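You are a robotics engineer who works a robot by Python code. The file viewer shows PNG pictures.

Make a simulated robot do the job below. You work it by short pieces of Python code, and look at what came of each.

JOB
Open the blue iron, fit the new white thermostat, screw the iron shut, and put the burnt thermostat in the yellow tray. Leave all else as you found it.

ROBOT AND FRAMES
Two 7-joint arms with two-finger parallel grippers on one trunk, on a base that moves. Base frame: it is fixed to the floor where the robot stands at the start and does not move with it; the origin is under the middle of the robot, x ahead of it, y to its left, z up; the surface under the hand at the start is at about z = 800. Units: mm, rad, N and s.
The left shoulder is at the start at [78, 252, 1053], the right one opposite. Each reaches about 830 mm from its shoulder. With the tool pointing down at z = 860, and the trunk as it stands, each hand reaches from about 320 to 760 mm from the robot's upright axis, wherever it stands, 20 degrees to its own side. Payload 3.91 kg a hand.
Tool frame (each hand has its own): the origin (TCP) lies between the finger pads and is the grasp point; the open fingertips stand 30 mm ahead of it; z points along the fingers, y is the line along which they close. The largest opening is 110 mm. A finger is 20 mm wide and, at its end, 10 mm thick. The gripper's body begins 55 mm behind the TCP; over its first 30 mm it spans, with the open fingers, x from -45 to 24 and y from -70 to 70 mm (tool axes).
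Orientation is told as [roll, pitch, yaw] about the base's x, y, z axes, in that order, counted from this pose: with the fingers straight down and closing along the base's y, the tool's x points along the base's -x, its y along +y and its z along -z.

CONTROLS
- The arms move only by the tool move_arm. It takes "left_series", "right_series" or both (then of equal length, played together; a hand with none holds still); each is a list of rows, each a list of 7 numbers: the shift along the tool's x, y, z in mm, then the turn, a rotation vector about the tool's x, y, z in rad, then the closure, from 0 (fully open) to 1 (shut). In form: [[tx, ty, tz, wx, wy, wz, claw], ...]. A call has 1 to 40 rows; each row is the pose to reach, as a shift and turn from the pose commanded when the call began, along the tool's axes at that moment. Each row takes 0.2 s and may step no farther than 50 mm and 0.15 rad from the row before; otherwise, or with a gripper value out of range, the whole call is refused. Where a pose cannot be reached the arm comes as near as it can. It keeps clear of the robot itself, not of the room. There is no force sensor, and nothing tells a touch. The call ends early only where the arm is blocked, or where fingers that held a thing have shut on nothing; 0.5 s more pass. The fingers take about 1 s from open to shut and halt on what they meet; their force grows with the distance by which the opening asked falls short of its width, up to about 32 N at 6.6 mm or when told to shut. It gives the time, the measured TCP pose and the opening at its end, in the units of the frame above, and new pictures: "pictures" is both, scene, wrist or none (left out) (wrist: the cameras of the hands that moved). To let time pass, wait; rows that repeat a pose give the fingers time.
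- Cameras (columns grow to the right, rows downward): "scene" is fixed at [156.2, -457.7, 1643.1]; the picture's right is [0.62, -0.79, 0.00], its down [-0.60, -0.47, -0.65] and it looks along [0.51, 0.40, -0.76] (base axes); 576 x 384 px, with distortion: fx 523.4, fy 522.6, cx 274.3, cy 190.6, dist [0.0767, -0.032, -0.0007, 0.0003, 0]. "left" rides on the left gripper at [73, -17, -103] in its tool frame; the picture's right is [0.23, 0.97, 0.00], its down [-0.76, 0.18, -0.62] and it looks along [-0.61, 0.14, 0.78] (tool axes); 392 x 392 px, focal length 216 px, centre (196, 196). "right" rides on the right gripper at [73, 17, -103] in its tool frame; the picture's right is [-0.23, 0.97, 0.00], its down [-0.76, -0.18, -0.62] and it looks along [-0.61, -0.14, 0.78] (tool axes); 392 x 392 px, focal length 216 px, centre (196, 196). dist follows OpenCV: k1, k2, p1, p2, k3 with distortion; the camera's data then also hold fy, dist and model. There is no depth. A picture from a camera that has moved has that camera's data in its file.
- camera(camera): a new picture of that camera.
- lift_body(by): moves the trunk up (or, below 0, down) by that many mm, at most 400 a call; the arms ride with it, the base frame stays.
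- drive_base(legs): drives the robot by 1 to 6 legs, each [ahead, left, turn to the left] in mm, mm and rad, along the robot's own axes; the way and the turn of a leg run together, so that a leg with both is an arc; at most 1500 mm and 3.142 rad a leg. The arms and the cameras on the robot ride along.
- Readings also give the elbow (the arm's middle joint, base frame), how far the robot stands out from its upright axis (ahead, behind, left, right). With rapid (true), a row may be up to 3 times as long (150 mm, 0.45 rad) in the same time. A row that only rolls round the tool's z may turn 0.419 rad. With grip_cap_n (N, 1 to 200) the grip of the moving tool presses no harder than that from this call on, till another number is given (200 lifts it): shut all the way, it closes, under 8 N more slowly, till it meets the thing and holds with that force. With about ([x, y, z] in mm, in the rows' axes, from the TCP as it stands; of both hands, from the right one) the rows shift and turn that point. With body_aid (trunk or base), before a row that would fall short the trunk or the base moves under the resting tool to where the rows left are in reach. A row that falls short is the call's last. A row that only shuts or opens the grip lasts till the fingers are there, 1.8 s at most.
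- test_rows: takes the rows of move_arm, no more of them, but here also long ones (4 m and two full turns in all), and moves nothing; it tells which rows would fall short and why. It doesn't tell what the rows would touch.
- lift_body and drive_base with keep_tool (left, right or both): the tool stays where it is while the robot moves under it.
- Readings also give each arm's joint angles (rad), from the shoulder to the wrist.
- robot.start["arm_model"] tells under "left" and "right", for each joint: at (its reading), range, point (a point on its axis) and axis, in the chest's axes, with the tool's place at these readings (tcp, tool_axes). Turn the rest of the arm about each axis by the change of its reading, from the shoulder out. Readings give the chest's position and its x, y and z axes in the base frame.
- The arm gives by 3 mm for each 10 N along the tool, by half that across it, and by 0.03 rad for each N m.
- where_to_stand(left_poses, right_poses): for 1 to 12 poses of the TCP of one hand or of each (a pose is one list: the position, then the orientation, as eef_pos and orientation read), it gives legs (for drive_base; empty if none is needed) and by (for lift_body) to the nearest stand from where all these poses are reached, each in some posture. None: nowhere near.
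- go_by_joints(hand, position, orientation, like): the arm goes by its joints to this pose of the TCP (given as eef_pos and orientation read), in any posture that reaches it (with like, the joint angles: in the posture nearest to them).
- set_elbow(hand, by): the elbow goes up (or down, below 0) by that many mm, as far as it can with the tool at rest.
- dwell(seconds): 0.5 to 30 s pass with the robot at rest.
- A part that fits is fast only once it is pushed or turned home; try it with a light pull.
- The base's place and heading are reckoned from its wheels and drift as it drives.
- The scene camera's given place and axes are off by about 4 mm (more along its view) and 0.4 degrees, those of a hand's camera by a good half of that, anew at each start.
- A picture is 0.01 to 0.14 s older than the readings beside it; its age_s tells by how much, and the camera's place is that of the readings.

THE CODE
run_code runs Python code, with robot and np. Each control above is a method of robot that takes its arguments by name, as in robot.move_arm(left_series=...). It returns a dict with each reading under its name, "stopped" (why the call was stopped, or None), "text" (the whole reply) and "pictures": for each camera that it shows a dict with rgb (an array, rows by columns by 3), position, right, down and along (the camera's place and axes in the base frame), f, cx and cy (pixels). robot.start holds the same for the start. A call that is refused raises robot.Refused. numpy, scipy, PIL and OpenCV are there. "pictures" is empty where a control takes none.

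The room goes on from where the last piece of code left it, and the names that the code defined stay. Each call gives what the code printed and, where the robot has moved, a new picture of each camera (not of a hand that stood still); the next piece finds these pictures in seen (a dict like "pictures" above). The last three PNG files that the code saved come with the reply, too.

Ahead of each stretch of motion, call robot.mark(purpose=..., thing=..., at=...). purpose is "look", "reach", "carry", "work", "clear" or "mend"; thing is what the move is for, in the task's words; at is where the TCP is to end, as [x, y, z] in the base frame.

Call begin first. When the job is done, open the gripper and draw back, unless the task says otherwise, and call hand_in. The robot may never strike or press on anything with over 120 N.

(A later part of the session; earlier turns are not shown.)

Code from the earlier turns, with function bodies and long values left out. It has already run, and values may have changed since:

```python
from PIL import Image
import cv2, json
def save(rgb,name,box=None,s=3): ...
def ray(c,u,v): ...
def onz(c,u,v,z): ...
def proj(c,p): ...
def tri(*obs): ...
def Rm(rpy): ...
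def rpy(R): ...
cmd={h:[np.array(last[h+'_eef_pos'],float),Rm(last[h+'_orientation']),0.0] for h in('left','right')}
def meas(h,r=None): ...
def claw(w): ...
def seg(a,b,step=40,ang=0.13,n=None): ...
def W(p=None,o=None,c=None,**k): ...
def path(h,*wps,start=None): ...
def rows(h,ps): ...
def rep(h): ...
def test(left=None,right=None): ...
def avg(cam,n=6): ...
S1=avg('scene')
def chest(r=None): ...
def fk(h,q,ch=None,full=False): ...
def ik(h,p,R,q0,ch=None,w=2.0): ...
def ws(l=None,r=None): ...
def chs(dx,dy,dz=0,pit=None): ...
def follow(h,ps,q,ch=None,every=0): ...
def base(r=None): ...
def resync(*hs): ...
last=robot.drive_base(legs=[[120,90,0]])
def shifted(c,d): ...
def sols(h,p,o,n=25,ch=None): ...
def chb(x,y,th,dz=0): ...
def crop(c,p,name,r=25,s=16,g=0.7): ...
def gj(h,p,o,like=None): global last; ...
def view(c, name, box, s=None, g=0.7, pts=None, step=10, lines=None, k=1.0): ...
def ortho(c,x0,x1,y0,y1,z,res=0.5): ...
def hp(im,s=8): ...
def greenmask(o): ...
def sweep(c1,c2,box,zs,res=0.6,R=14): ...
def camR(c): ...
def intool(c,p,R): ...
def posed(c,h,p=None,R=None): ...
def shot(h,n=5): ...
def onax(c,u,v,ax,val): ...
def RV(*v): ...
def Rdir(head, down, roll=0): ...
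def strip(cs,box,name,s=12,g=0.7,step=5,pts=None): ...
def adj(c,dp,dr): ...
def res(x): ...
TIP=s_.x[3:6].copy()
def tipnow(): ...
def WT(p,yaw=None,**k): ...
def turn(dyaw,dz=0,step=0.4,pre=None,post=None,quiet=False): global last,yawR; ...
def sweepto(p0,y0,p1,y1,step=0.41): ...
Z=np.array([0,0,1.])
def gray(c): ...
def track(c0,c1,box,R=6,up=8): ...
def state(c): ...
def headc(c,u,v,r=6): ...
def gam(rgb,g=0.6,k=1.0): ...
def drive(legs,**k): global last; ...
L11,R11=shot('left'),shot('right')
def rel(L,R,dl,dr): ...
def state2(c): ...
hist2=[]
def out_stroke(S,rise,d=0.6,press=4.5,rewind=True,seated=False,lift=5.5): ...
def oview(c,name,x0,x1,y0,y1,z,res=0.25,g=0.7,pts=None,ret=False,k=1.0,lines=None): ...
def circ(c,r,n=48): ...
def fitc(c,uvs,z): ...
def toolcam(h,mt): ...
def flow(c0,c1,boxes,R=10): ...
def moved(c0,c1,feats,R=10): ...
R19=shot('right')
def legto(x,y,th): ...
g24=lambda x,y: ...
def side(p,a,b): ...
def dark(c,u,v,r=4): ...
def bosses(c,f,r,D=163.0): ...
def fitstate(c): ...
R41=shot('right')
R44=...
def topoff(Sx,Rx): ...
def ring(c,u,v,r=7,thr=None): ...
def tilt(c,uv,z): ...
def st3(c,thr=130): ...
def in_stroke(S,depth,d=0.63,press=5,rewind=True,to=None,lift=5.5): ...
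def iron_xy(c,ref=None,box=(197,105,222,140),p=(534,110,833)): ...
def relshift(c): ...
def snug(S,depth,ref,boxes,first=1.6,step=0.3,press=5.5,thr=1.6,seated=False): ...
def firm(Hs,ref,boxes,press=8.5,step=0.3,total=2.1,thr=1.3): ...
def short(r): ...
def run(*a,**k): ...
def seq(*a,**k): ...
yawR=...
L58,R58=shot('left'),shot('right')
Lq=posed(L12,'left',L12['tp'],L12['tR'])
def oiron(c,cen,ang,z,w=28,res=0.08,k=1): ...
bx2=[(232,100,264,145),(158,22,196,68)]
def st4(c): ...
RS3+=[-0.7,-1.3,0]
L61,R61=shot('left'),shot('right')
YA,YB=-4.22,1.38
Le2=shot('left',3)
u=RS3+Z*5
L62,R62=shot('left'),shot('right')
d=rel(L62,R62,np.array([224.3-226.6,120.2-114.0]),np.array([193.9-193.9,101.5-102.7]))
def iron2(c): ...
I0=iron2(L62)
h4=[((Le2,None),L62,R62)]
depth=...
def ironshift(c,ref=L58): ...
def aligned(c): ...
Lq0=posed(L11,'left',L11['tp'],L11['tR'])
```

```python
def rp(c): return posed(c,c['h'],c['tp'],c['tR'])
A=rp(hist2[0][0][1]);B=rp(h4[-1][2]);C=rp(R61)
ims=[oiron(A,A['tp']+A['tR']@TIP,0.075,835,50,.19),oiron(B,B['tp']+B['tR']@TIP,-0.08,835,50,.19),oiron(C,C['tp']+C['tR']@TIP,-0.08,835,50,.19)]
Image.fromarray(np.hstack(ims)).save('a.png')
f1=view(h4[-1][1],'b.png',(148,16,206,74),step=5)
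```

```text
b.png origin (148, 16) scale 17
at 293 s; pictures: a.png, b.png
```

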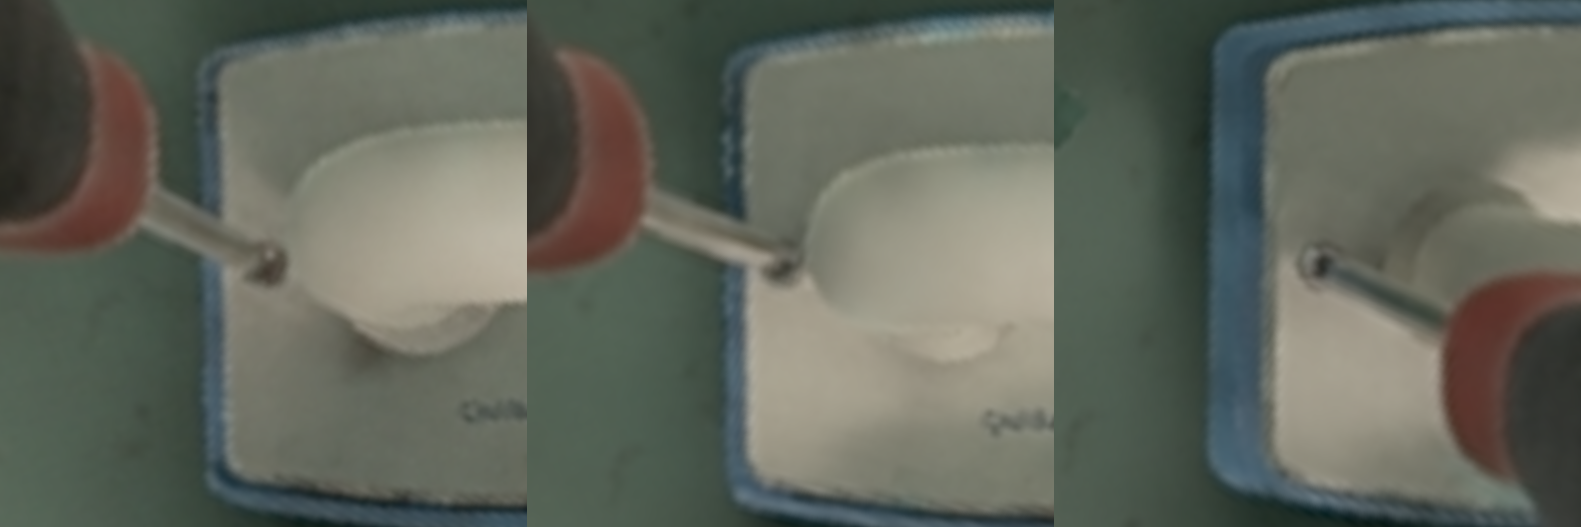

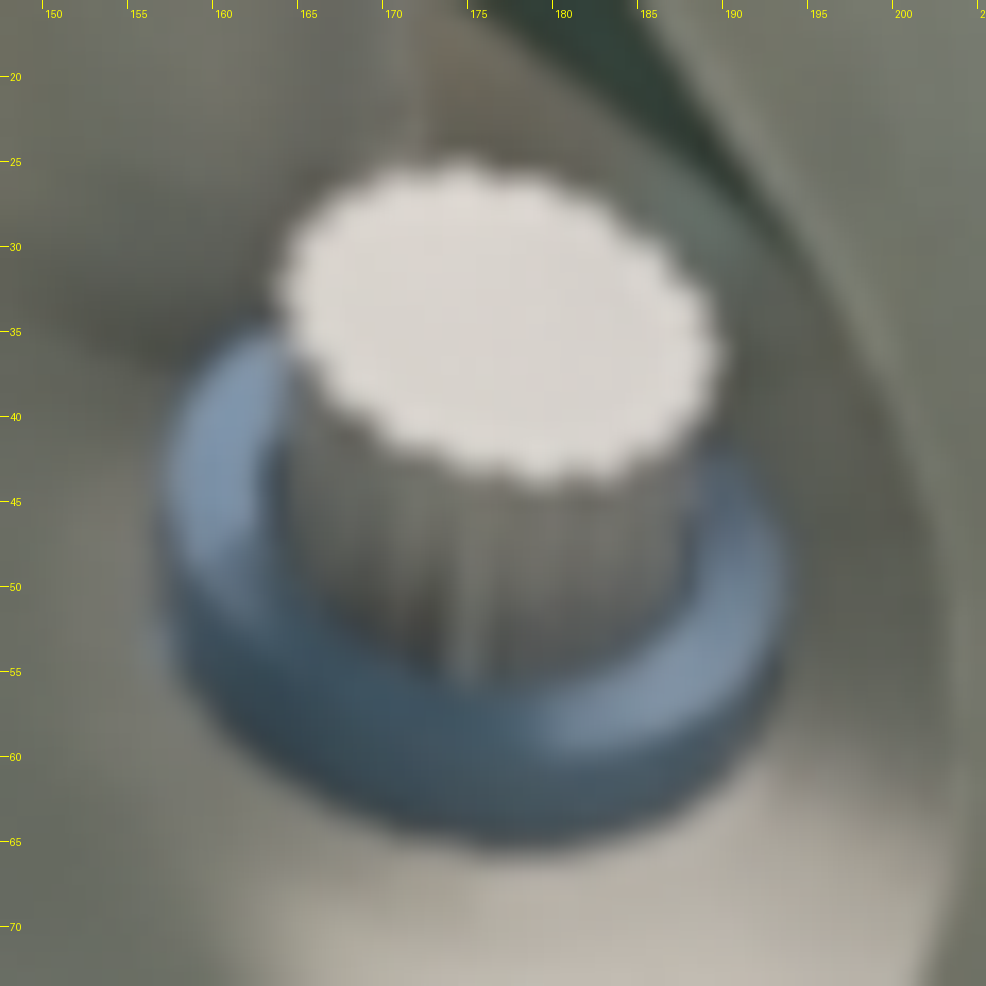

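```python
import inspect
print(depth, yawR, tipnow(), RS3, I0, len(h4))
print(cmd)
```

```text
2.7 1.38 [540.269 286.017 844.505] [540.228 285.279 841.705] [-0.165 -1.019  0.   ] 3
{'left': [array([620., 336., 879.]), array([[-0.348, -0.746, -0.568],
       [-0.39 ,  0.666, -0.636],
       [ 0.853, -0.   , -0.523]]), np.float64(0.49090909090909096)], 'right': [array([ 539.448,  284.867, 1020.13 ]), array([[-0.19 , -0.982,  0.   ],
       [-0.982,  0.19 ,  0.   ],
       [ 0.   ,  0.   , -1.   ]]), np.float64(1.0)]}
at 293 s; pictures: none, as the robot has not moved
```

```python
robot.mark(purpose='work',thing='rear screw of the blue iron',at=[539.4,284.9,1019.0])
for i in range(2):
    S=RS3+iron2(h4[-1][1])-I0; print('S',S)
    c=in_stroke(S,depth,d=0.55,press=5.3); depth+=0.55; h4.append((c,shot('left'),shot('right')))
    print('prog',track(Le2,c[0],(222,108,233,117),R=3,up=16)[0]-ironshift(c[0])+ironshift(Le2), 'iron',iron2(h4[-1][1]))
strip([h[1] for h in h4],(200,95,250,145),'a.png',s=6)
strip([h[0][0] for h in h4],(200,95,250,145),'b.png',s=6)
strip([h[2] for h in h4],(170,80,220,130),'c.png',s=6)
```

```text
S [540.253 285.109 841.705]
yaw -4.22 tip [539.953 285.709 833.155] err [2.557 2.5   3.12 ] [ 0.005 -0.002 -0.009] q7 2.581 w 28.9 t 296.7
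yaw 1.38 tip [540.409 285.79  843.955] err [ 3.012  0.86  -0.08 ] [ 0.002 -0.002 -0.006] q7 -2.766 w 28.9 t 300.1
prog [-0.667  1.479] iron [-0.228 -1.303  0.   ]
S [540.164 284.996 841.705]
yaw -4.22 tip [539.864 285.596 832.605] err [3.246 0.914 3.87 ] [ 0.004 -0.    -0.012] q7 2.597 w 28.9 t 303.7
yaw 1.38 tip [540.32  285.677 843.405] err [3.901 2.473 2.47 ] [ 0.005  0.001 -0.006] q7 -2.773 w 28.9 t 307.1
prog [-1.104  1.75 ] iron [-0.254 -1.133  0.   ]
a.png origin (200, 95) scale 6 panel 300
b.png origin (200, 95) scale 6 panel 300
c.png origin (170, 80) scale 6 panel 300
at 307 s; pictures: scene, a.png, b.png, c.png
```

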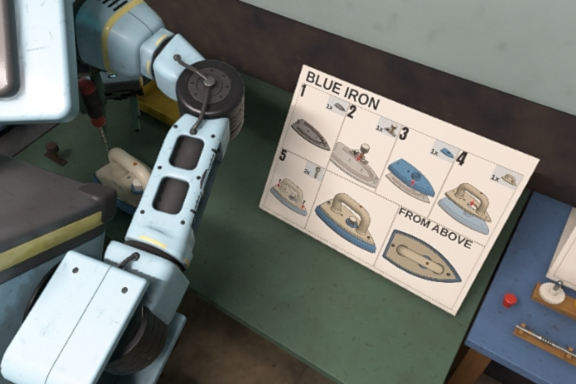

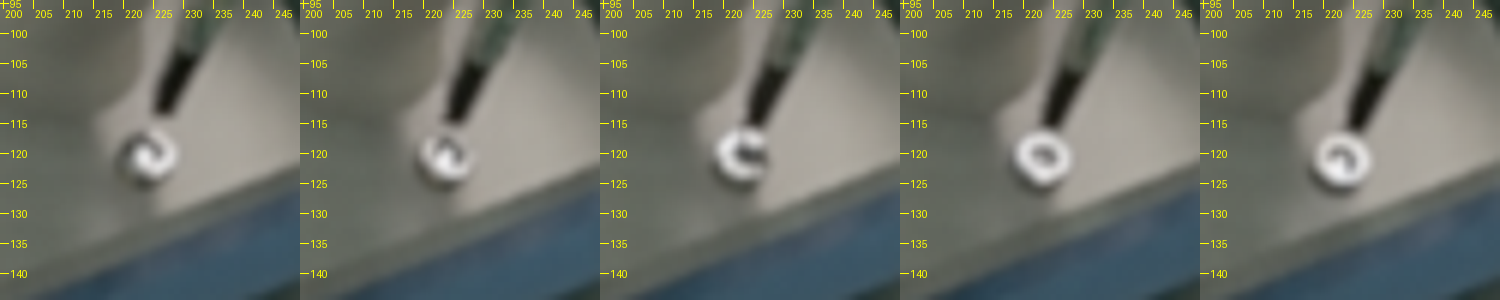

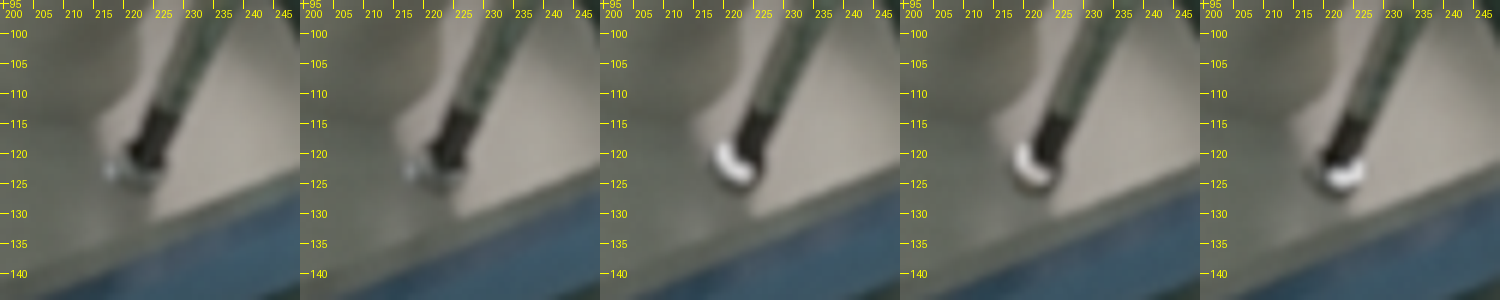

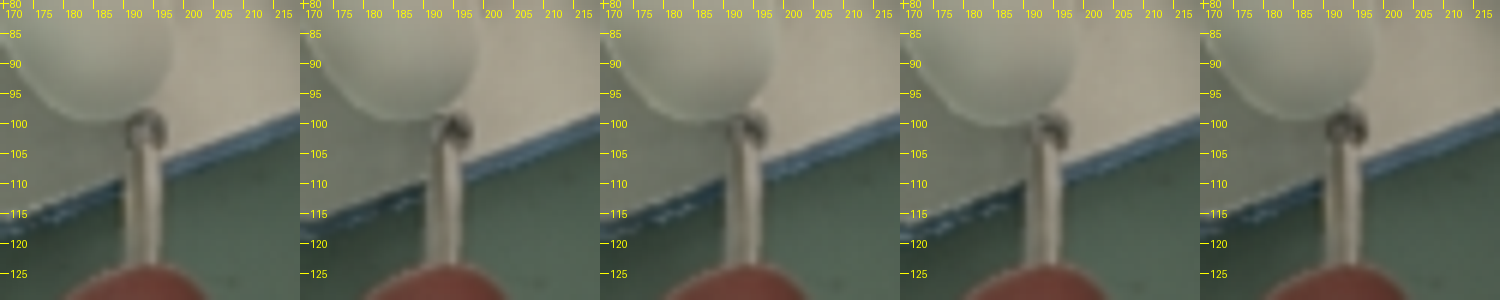

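```python
robot.mark(purpose='work',thing='rear screw of the blue iron',at=[539.4,284.6,1018.5])
S=RS3+iron2(h4[-1][1])-I0; print('S',S)
c=in_stroke(S,depth,d=0.5,press=5.3); depth+=0.5; h4.append((c,shot('left'),shot('right')))
print('prog',track(Le2,c[0],(222,108,233,117),R=4,up=16)[0]-ironshift(c[0])+ironshift(Le2), 'iron',iron2(h4[-1][1]))
strip([h[1] for h in h4[-4:]],(200,95,250,145),'a.png',s=6)
strip([h[0][0] for h in h4[-4:]],(200,95,250,145),'b.png',s=6)
strip([h[2] for h in h4[-4:]],(170,80,220,130),'c.png',s=6)
```

```text
S [540.139 285.166 841.705]
yaw -4.22 tip [539.839 285.766 832.105] err [3.372 0.444 4.37 ] [ 0.001 -0.005 -0.003] q7 2.566 w 28.9 t 310.8
yaw 1.38 tip [540.294 285.847 842.905] err [4.126 0.803 0.17 ] [ 0.004  0.002 -0.013] q7 -2.765 w 28.9 t 314.3
prog [-8.5    2.813] iron [-1.219  8.113  0.   ]
a.png origin (200, 95) scale 6 panel 300
b.png origin (200, 95) scale 6 panel 300
c.png origin (170, 80) scale 6 panel 300
at 314 s; pictures: scene, a.png, b.png, c.png
```

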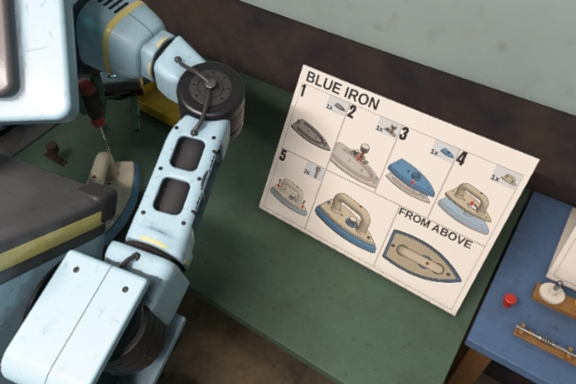

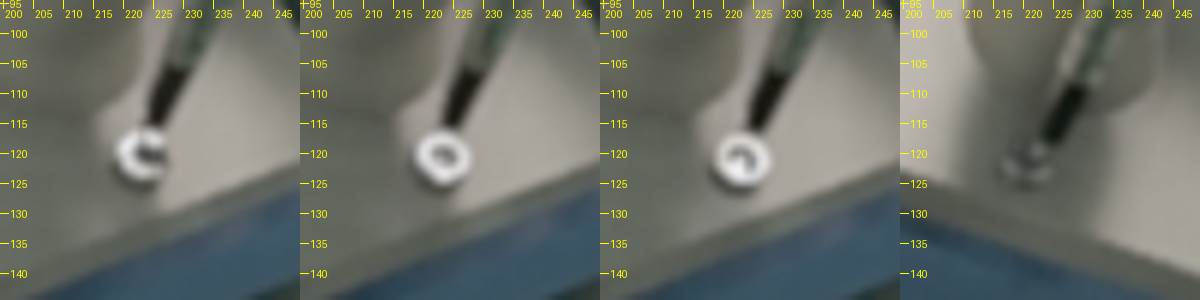

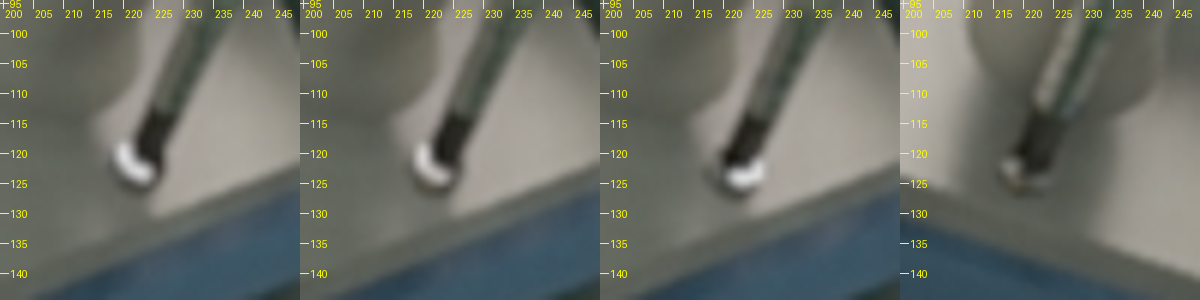

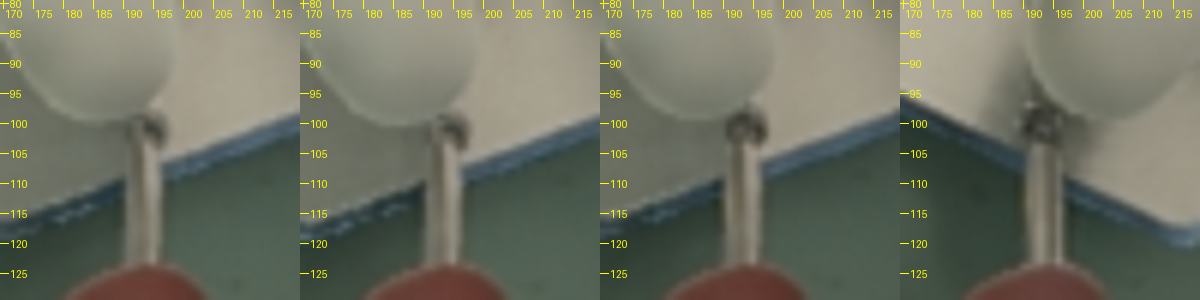

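```python
Lq=shot('left');Rq=shot('right');Sq=avg('scene')
view(Lq,'a.png',(0,0,392,392));view(Rq,'b.png',(0,0,392,392));view(Sq,'c.png',(0,60,260,320))
```

```text
a.png origin (0, 0) scale 2
b.png origin (0, 0) scale 2
c.png origin (0, 60) scale 3
at 314 s; pictures: a.png, b.png, c.png
```

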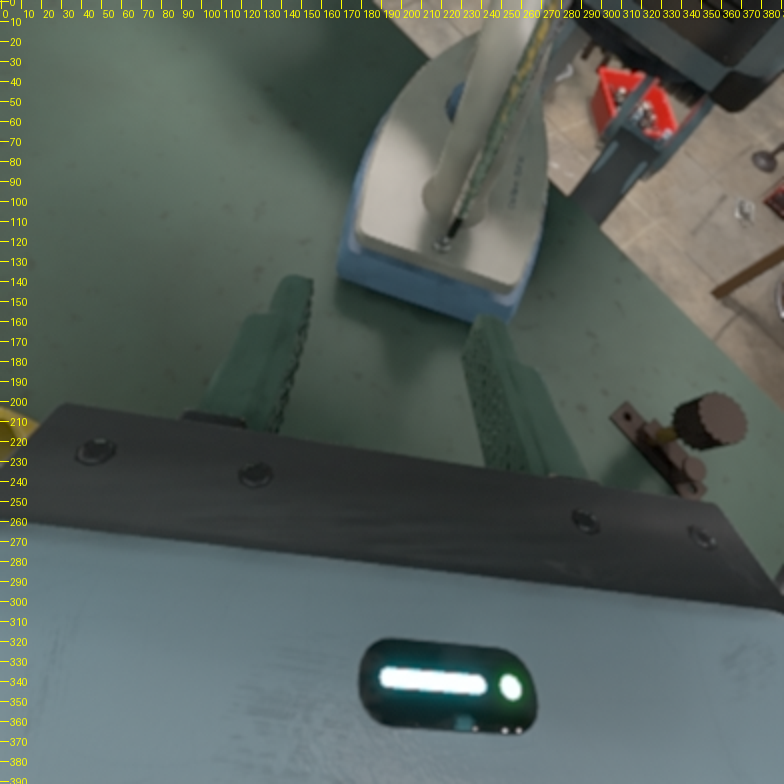

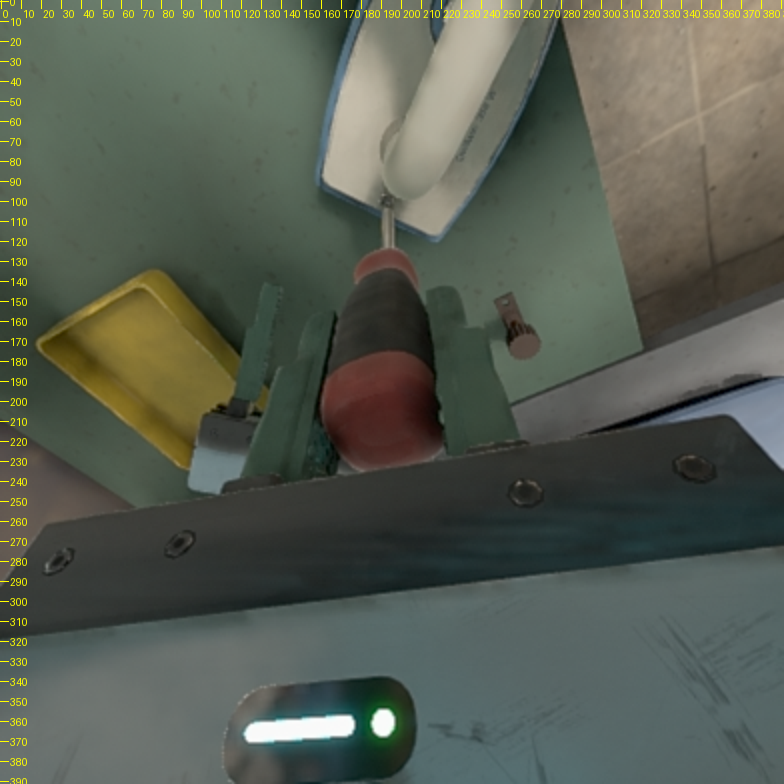

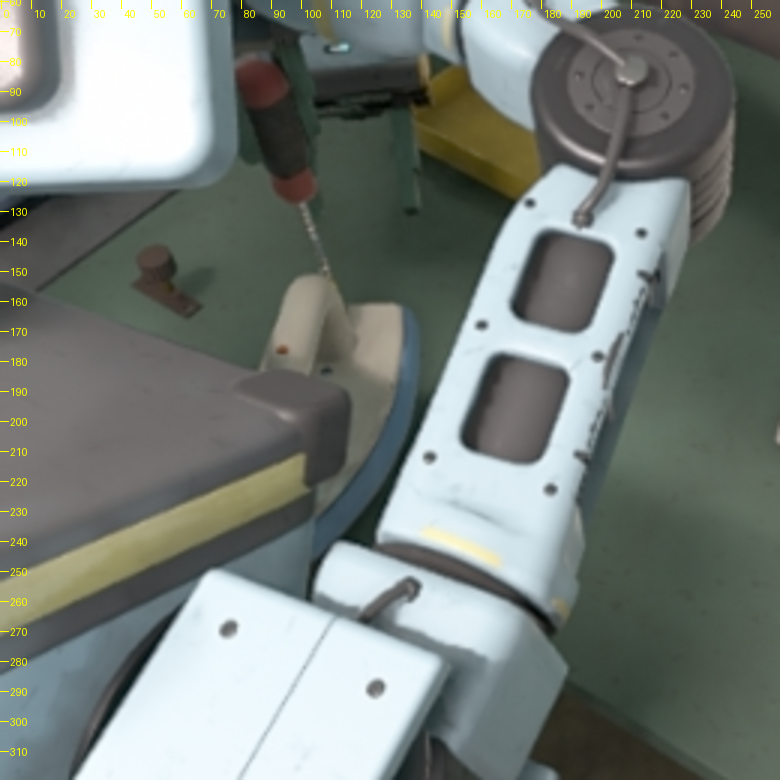

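```python
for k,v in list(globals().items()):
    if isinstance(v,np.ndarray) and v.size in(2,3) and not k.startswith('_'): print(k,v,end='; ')
print()
for uv in[(281,12),(300,90),(320,174)]: print('edge',onz(Rq,*uv,797))
view(Rq,'a.png',(140,0,300,130));view(Lq,'b.png',(150,0,310,170));view(h4[-2][2],'c.png',(100,0,260,130))
```

```text
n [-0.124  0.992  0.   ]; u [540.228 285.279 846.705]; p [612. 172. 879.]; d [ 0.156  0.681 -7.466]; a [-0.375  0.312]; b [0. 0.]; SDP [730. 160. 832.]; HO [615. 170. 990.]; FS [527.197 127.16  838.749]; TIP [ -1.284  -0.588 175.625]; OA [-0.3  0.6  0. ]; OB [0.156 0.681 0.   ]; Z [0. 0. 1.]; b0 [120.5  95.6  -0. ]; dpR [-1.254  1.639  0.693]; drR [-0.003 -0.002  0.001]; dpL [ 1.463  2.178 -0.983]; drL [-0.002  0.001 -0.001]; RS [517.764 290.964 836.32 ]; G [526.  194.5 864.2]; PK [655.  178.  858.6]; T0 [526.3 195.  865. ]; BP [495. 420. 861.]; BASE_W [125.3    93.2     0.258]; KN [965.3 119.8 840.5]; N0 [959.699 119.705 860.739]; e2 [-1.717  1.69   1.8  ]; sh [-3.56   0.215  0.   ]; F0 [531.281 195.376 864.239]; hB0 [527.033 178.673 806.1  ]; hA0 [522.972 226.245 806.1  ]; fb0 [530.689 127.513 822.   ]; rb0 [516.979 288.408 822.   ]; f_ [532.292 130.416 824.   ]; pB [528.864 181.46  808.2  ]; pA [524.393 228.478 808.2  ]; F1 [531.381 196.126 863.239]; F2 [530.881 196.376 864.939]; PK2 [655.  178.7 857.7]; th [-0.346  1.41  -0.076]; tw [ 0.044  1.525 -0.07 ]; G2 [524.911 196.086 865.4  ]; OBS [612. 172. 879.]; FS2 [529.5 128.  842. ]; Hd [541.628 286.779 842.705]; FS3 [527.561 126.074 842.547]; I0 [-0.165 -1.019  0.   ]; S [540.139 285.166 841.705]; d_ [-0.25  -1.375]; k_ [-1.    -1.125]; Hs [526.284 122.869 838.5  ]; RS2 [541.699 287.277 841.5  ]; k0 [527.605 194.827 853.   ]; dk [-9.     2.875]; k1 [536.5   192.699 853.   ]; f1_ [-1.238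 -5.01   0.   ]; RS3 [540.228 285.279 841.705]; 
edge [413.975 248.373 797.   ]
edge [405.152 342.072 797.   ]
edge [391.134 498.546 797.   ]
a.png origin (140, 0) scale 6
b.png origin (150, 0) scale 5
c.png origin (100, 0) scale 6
at 314 s; pictures: a.png, b.png, c.png
```

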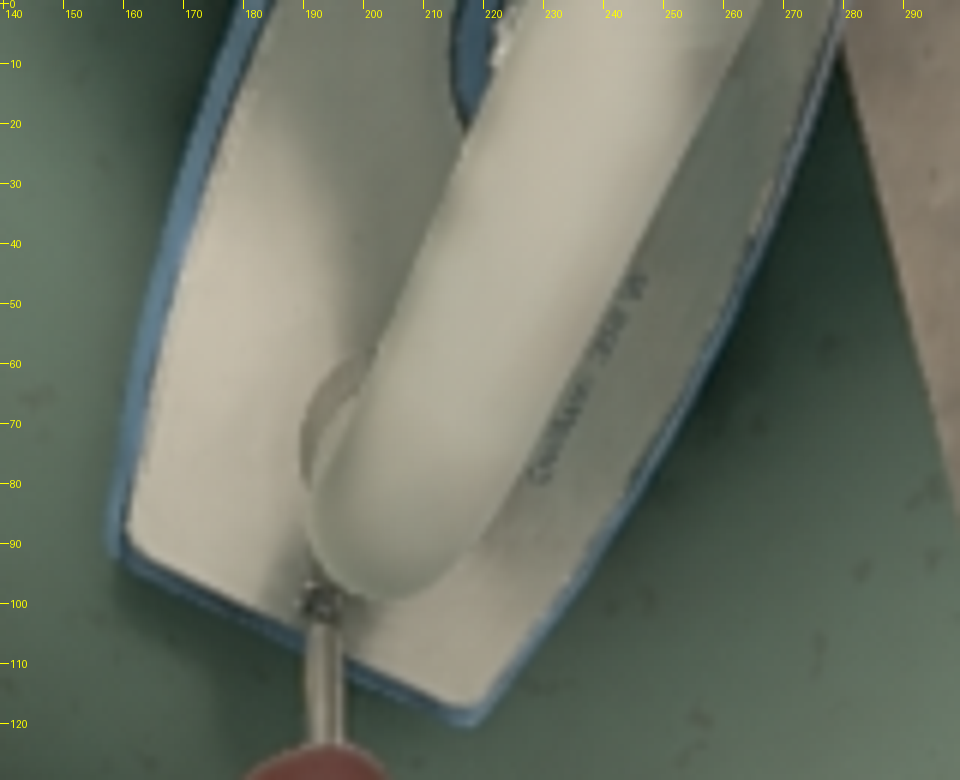

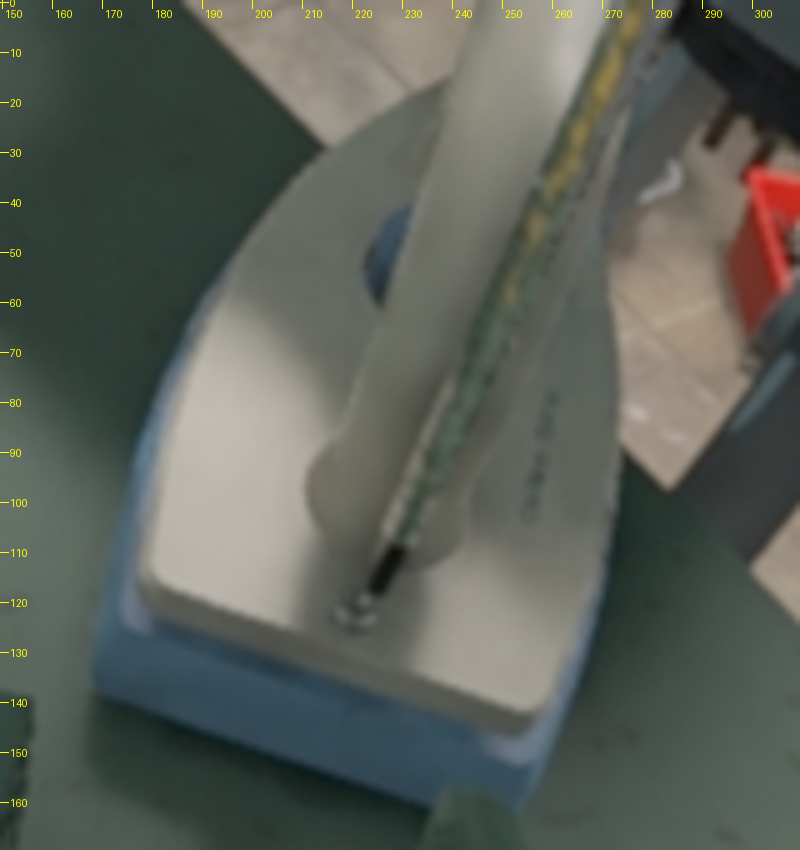

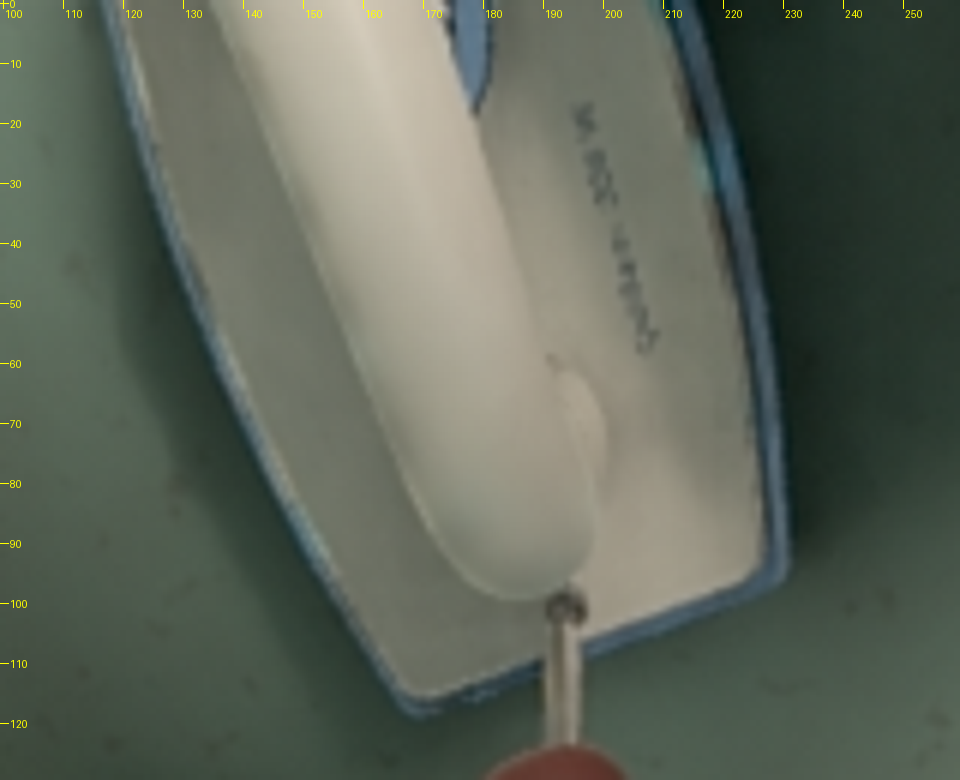

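```python
Rp=h4[-2][2]
def heel(c,a,b,z=836):
    A=onz(c,*a,z);B=onz(c,*b,z);d=A-B;print(A,B,(A+B)/2,'len',np.linalg.norm(d),'ang',np.arctan2(d[1],d[0]))
heel(Rp,(168,117),(227,93.5));heel(Rq,(159.5,90.5),(218.5,118));heel(Lq,(178,115),(255.5,144))
print('screw now',tri([(Lq,(220.3,122)),(Rq,(192.6,100))]) if False else '',onz(Lq,220.3,122,838.5),onz(Rq,192.6,100,838.5),'before',onz(h4[-2][1],223.3,121,839),onz(Rp,193.6,101,839))
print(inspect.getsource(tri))
# handle side lines
for c,pp in((Rp,[(134.5,0),(160,60),(173,0),(190,55)]),(Rq,[(227,0),(204,53),(265,0),(233,65)])):
    P=[onz(c,*p,898) for p in pp];print(np.array(P)); m0=(P[0]+P[2])/2;m1=(P[1]+P[3])/2;print(m0,m1,np.arctan2(-(m1-m0)[0],(m1-m0)[1]))
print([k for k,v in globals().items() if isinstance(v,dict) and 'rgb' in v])
view(S1,'a.png',(0,60,330,320))
```

```text
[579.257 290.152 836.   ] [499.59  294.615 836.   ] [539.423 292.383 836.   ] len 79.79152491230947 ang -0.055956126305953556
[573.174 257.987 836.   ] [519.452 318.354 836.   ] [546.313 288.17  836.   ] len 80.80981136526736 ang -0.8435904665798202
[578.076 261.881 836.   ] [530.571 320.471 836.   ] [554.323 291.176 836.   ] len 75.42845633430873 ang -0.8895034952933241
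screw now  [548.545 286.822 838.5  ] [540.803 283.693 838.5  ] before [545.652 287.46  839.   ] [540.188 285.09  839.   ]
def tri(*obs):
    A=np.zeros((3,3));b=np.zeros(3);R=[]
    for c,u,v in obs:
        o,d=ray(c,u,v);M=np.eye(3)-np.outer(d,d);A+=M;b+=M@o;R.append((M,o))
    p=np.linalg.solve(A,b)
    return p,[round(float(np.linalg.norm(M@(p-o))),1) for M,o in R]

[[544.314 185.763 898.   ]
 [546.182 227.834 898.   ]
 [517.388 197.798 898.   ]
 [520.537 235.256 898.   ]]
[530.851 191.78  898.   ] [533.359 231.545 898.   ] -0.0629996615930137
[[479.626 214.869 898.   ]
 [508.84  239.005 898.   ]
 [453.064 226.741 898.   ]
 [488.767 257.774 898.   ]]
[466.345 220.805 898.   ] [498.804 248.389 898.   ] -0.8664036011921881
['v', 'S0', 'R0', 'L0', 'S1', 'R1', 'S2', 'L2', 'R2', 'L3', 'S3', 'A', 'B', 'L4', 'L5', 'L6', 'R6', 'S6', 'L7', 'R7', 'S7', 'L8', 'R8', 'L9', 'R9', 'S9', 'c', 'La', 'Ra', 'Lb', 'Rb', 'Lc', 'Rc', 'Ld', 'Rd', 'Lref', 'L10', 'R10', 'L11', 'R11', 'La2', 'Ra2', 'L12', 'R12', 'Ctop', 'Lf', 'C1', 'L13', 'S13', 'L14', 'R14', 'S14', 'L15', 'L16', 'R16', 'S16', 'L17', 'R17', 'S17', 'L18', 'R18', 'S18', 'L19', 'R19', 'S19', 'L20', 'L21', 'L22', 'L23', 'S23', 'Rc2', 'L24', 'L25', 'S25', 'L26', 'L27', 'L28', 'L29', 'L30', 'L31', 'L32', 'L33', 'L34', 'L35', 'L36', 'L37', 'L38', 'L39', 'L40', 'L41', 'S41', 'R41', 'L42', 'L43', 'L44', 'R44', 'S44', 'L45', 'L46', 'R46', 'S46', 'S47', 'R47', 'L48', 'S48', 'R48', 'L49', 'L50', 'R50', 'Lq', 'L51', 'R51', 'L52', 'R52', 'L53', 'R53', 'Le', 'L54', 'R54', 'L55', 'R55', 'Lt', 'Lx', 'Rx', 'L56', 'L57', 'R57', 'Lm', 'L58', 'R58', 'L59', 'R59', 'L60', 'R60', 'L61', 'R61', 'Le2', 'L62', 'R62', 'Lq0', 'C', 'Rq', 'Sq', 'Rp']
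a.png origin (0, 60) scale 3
at 314 s; pictures: a.png
```

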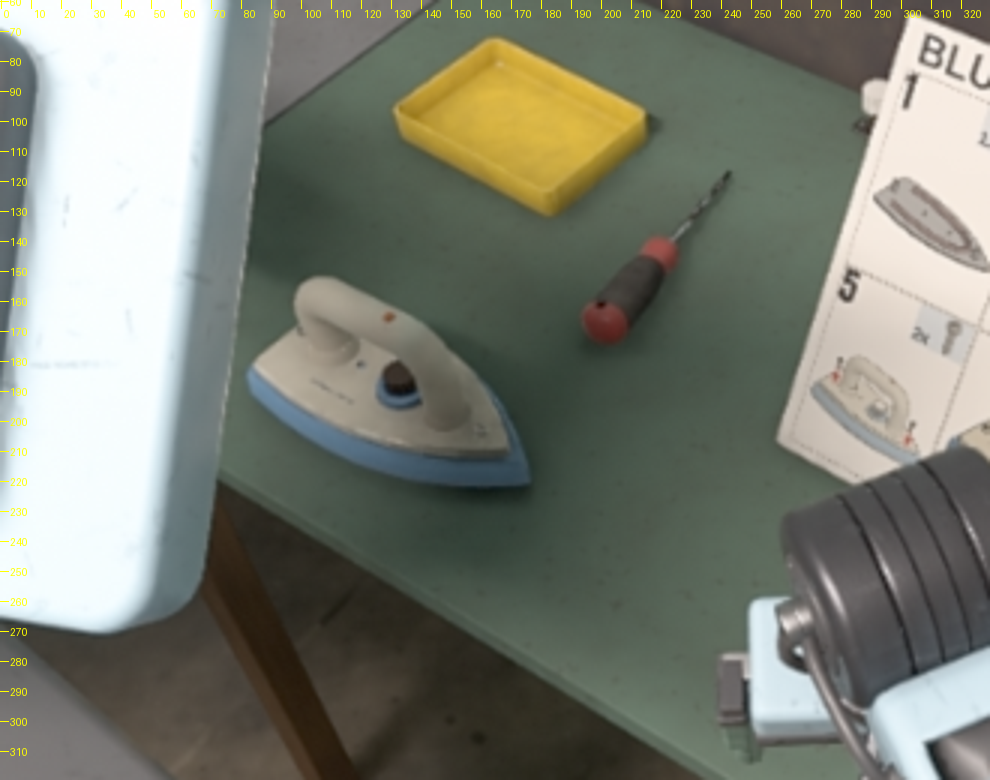

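```python
print(R41['position'],R44['position'],R19['position']); print(last['text'][:1500])
a_=-0.87;GH=np.array([544,284,0.])+72*np.array([np.sin(a_),-np.cos(a_),0]);GH[2]=900;print(GH)
pr=path('right',WT([545,280,868],1.25,n=1),WT([600,200,880],0.8),WT([640,0,885],0.2))
pl=[cmd['left']]*5+path('left',W([585,315,945],Rdir(-2.35,0.95),claw(60)),W(GH+[0,0,75],[0,0,a_+np.pi/2],claw(64)))
print(len(pr),len(pl))
test(pl,pr)
pl2=pl+path('left',W(GH),W([523.6,217.8,906],[0,0,0.075+np.pi/2]),start=pl[-1])
test(pl2,pr)
```

```text
[ 469.121 -165.771 1172.307] [ 469.121 -165.771 1172.307] [ 468.101 -168.04  1172.307]
clock: 314.3
left_eef_pos: [618.3, 336.2, 879.9]
left_orientation: [-0.012, 1.024, 0.831]
left_width: 55.1
left_joint angles: [2.016, 0.34, -1.569, 0.894, 2.454, -1.869, 1.239]
left_elbow: [427.1, 516.9, 1013.2]
right_eef_pos: [543.6, 285.5, 1018.7]
right_orientation: [0.003, -0.003, 1.367]
right_width: 28.9
right_joint angles: [2.375, -0.017, -1.374, 1.426, -1.363, 1.785, -2.765]
right_elbow: [568.7, -14.1, 1137.0]
right joints allow a turn about the tool's z of: [6.109, -0.175]
trunk travel left (down, up): [-316.0, 198.0]
robot x, y, heading: [125.7, 93.5, 0.256]
stands out: [734.0, 313.0, 401.0, 309.0]
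chest position: [184.2, 110.3, 1064.6]
chest axes: [[0.8135, 0.2137, -0.5408], [-0.2541, 0.9672, 0.0], [0.5231, 0.1374, 0.8411]]
[488.968 237.572 900.   ]
11 14
every row is in reach
every row is in reach
at 314 s; pictures: scene
```

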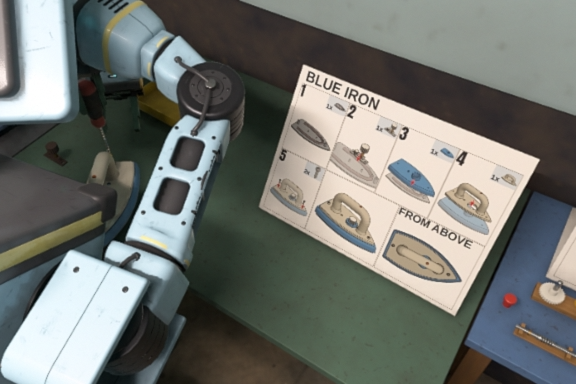

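```python
print(onz(S1,260,207,797),onz(S1,456,316,797))
for z in(850,900,950,1000): print(z,onz(S1,304,66,z),onz(S1,539,159,z))
```

```text
[666.312 -20.515 797.   ] [ 688.98  -442.272  797.   ]
850 [1047.12  147.22  850.  ] [1086.05  -419.348  850.   ]
900 [990.953 109.084 900.   ] [1027.428 -421.766  900.   ]
950 [934.786  70.947 950.   ] [ 968.807 -424.184  950.   ]
1000 [ 878.619   32.811 1000.   ] [ 910.186 -426.602 1000.   ]
at 314 s; pictures: none, as the robot has not moved
```

```python
robot.mark(purpose='mend',thing='blue iron (turned by the screwdriver)',at=list(GH+[0,0,75]))
pr=path('right',WT([548,286,868],1.3,n=1),WT([595,200,880],0.85),WT([585,-10,885],0.2))
pl=[cmd['left']]*4+path('left',W([585,315,945],Rdir(-2.35,0.95),claw(60)),W(GH+[0,0,75],[0,0,a_+np.pi/2],claw(64)))
r=test(pl+path('left',W(GH),W([523.6,217.8,906],[0,0,0.075+np.pi/2]),start=pl[-1]),pr)
if 'every row' in r['text']:
    run(pl,pr);yawR=0.2
    L70=shot('left');R70=shot('right')
    view(L70,'a.png',(0,0,392,392),pts=[GH,[544,284,838],GH+[0,0,10]]);view(R70,'b.png',(0,0,392,392))
```

```text
every row is in reach
left pos [486.2 239.3 972.8] rpy [-0.002 -0.001  0.704] w 64.1 | err [-2.768  1.728 -2.2  ] [-0.001 -0.002  0.003] | q [2.559, 0.407, -1.648, 2.044, 1.951, -1.478, 2.051] elbow [391.5, 534.6, 1178.9]
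right pos [ 586.3   -9.9 1059.9] rpy [-0.002 -0.006  0.192] w 28.9 | err [ 2.676 -0.221 -0.725] [-0.001 -0.006 -0.008] | q [2.562, 0.855, -1.447, 2.005, -1.126, 1.841, -1.85] elbow [535.0, -299.0, 1154.0]
a.png origin (0, 0) scale 2
b.png origin (0, 0) scale 2
at 318 s; pictures: scene, right, left, a.png, b.png
```

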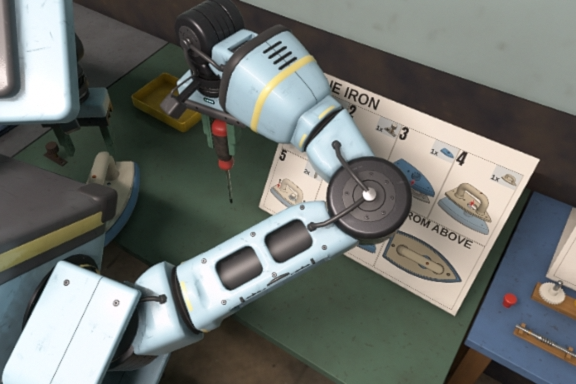

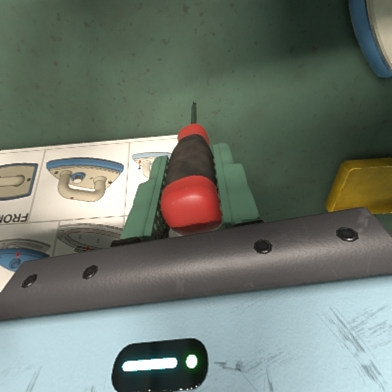

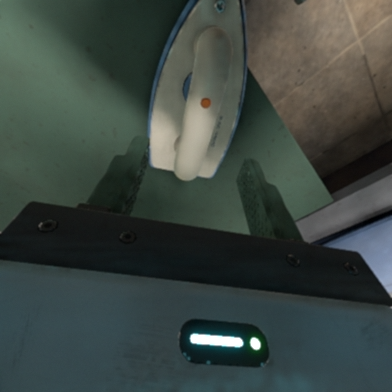

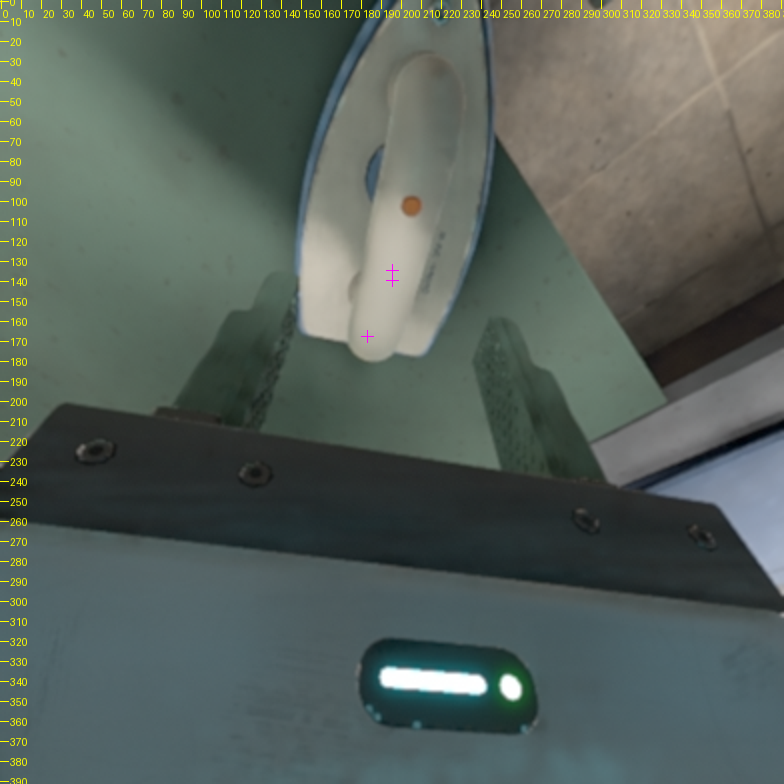

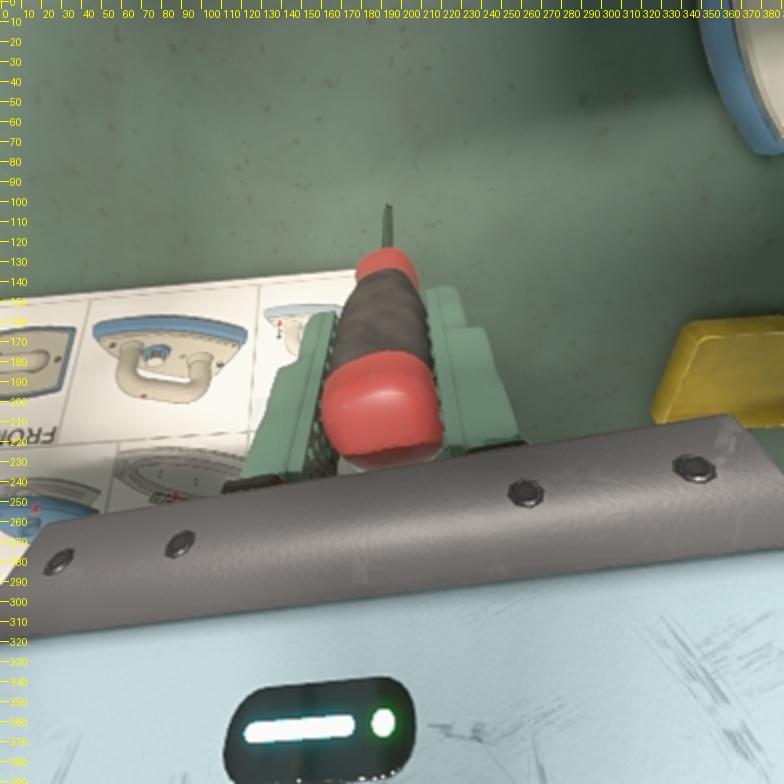

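```python
print('lamp',tri((L70,205.3,102.7),(Sq,93.5,176.5)))
print('front screw',onz(L70,220,6.5,838))
view(L70,'a.png',(130,0,270,190))
for z in (895,900):
    print(z,[onz(L70,*p,z) for p in[(186,100),(222,105),(181,130),(212,137)]])
print('orig lamp',onz(S1,129.3,165.3,912),'now',onz(Sq,93.5,176.5,912))
heel(L70,(151,165),(211,176))
```

```text
lamp (array([467.934, 220.977, 898.895]), [0.4, 0.4])
front screw [421.579 180.76  838.   ]
a.png origin (130, 0) scale 5
895 [array([479.247, 211.183, 895.   ]), array([458.235, 231.63 , 895.   ]), array([498.064, 227.94 , 895.   ]), array([480.02 , 249.387, 895.   ])]
900 [array([478.288, 210.263, 900.   ]), array([457.85 , 230.151, 900.   ]), array([496.591, 226.562, 900.   ]), array([479.039, 247.423, 900.   ])]
orig lamp [522.749 178.813 912.   ] now [462.821 208.874 912.   ]
[575.632 257.058 836.   ] [523.313 317.089 836.   ] [549.473 287.073 836.   ] len 79.6302518027384 ang -0.853941870203145
at 318 s; pictures: a.png
```

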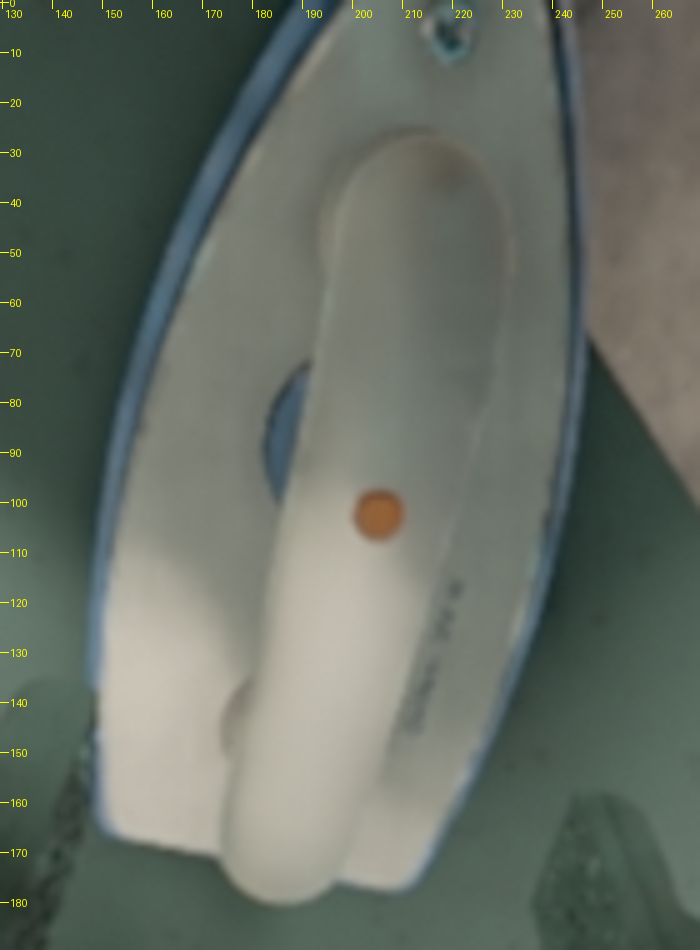

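```python
GH=np.array([484.6,234.6,895.])
robot.mark(purpose='mend',thing='blue iron (turned by the screwdriver)',at=list(GH))
run(left=path('left',W(GH+[0,0,25],[0,0,-0.862+np.pi/2],claw(52),n=2),W(GH,c=claw(46),n=2),W(c=1.0,n=1)))
L71=shot('left')
if 22<last['left_width']<33:
    run(left=path('left',W(GH+[2,0,10],n=2)))
    L72=shot('left');R72=shot('right');S72=avg('scene')
    strip([L71,L72],(60,0,330,260),'a.png',s=2);strip([R70,R72],(300,0,392,110),'b.png',s=5);view(S72,'c.png',(40,100,200,260))
```

```text
left pos [482.5 235.8 894.8] rpy [-0.001  0.004  0.708] w 26.3 | err [-2.1  1.2 -0.2] [-0.003  0.002 -0.001] | q [2.449, 0.38, -1.772, 2.107, 1.778, -1.356, 2.126] elbow [410.1, 528.4, 1143.3]
left pos [485.1 234.7 903.7] rpy [-0.001  0.004  0.708] w 26.3 | err [-1.5  0.1 -1.3] [-0.003  0.002 -0.001] | q [2.459, 0.38, -1.756, 2.096, 1.799, -1.37, 2.117] elbow [407.6, 528.0, 1148.7]
a.png origin (60, 0) scale 2 panel 540
b.png origin (300, 0) scale 5 panel 460
c.png origin (40, 100) scale 6
at 320 s; pictures: scene, left, a.png, b.png, c.png
```

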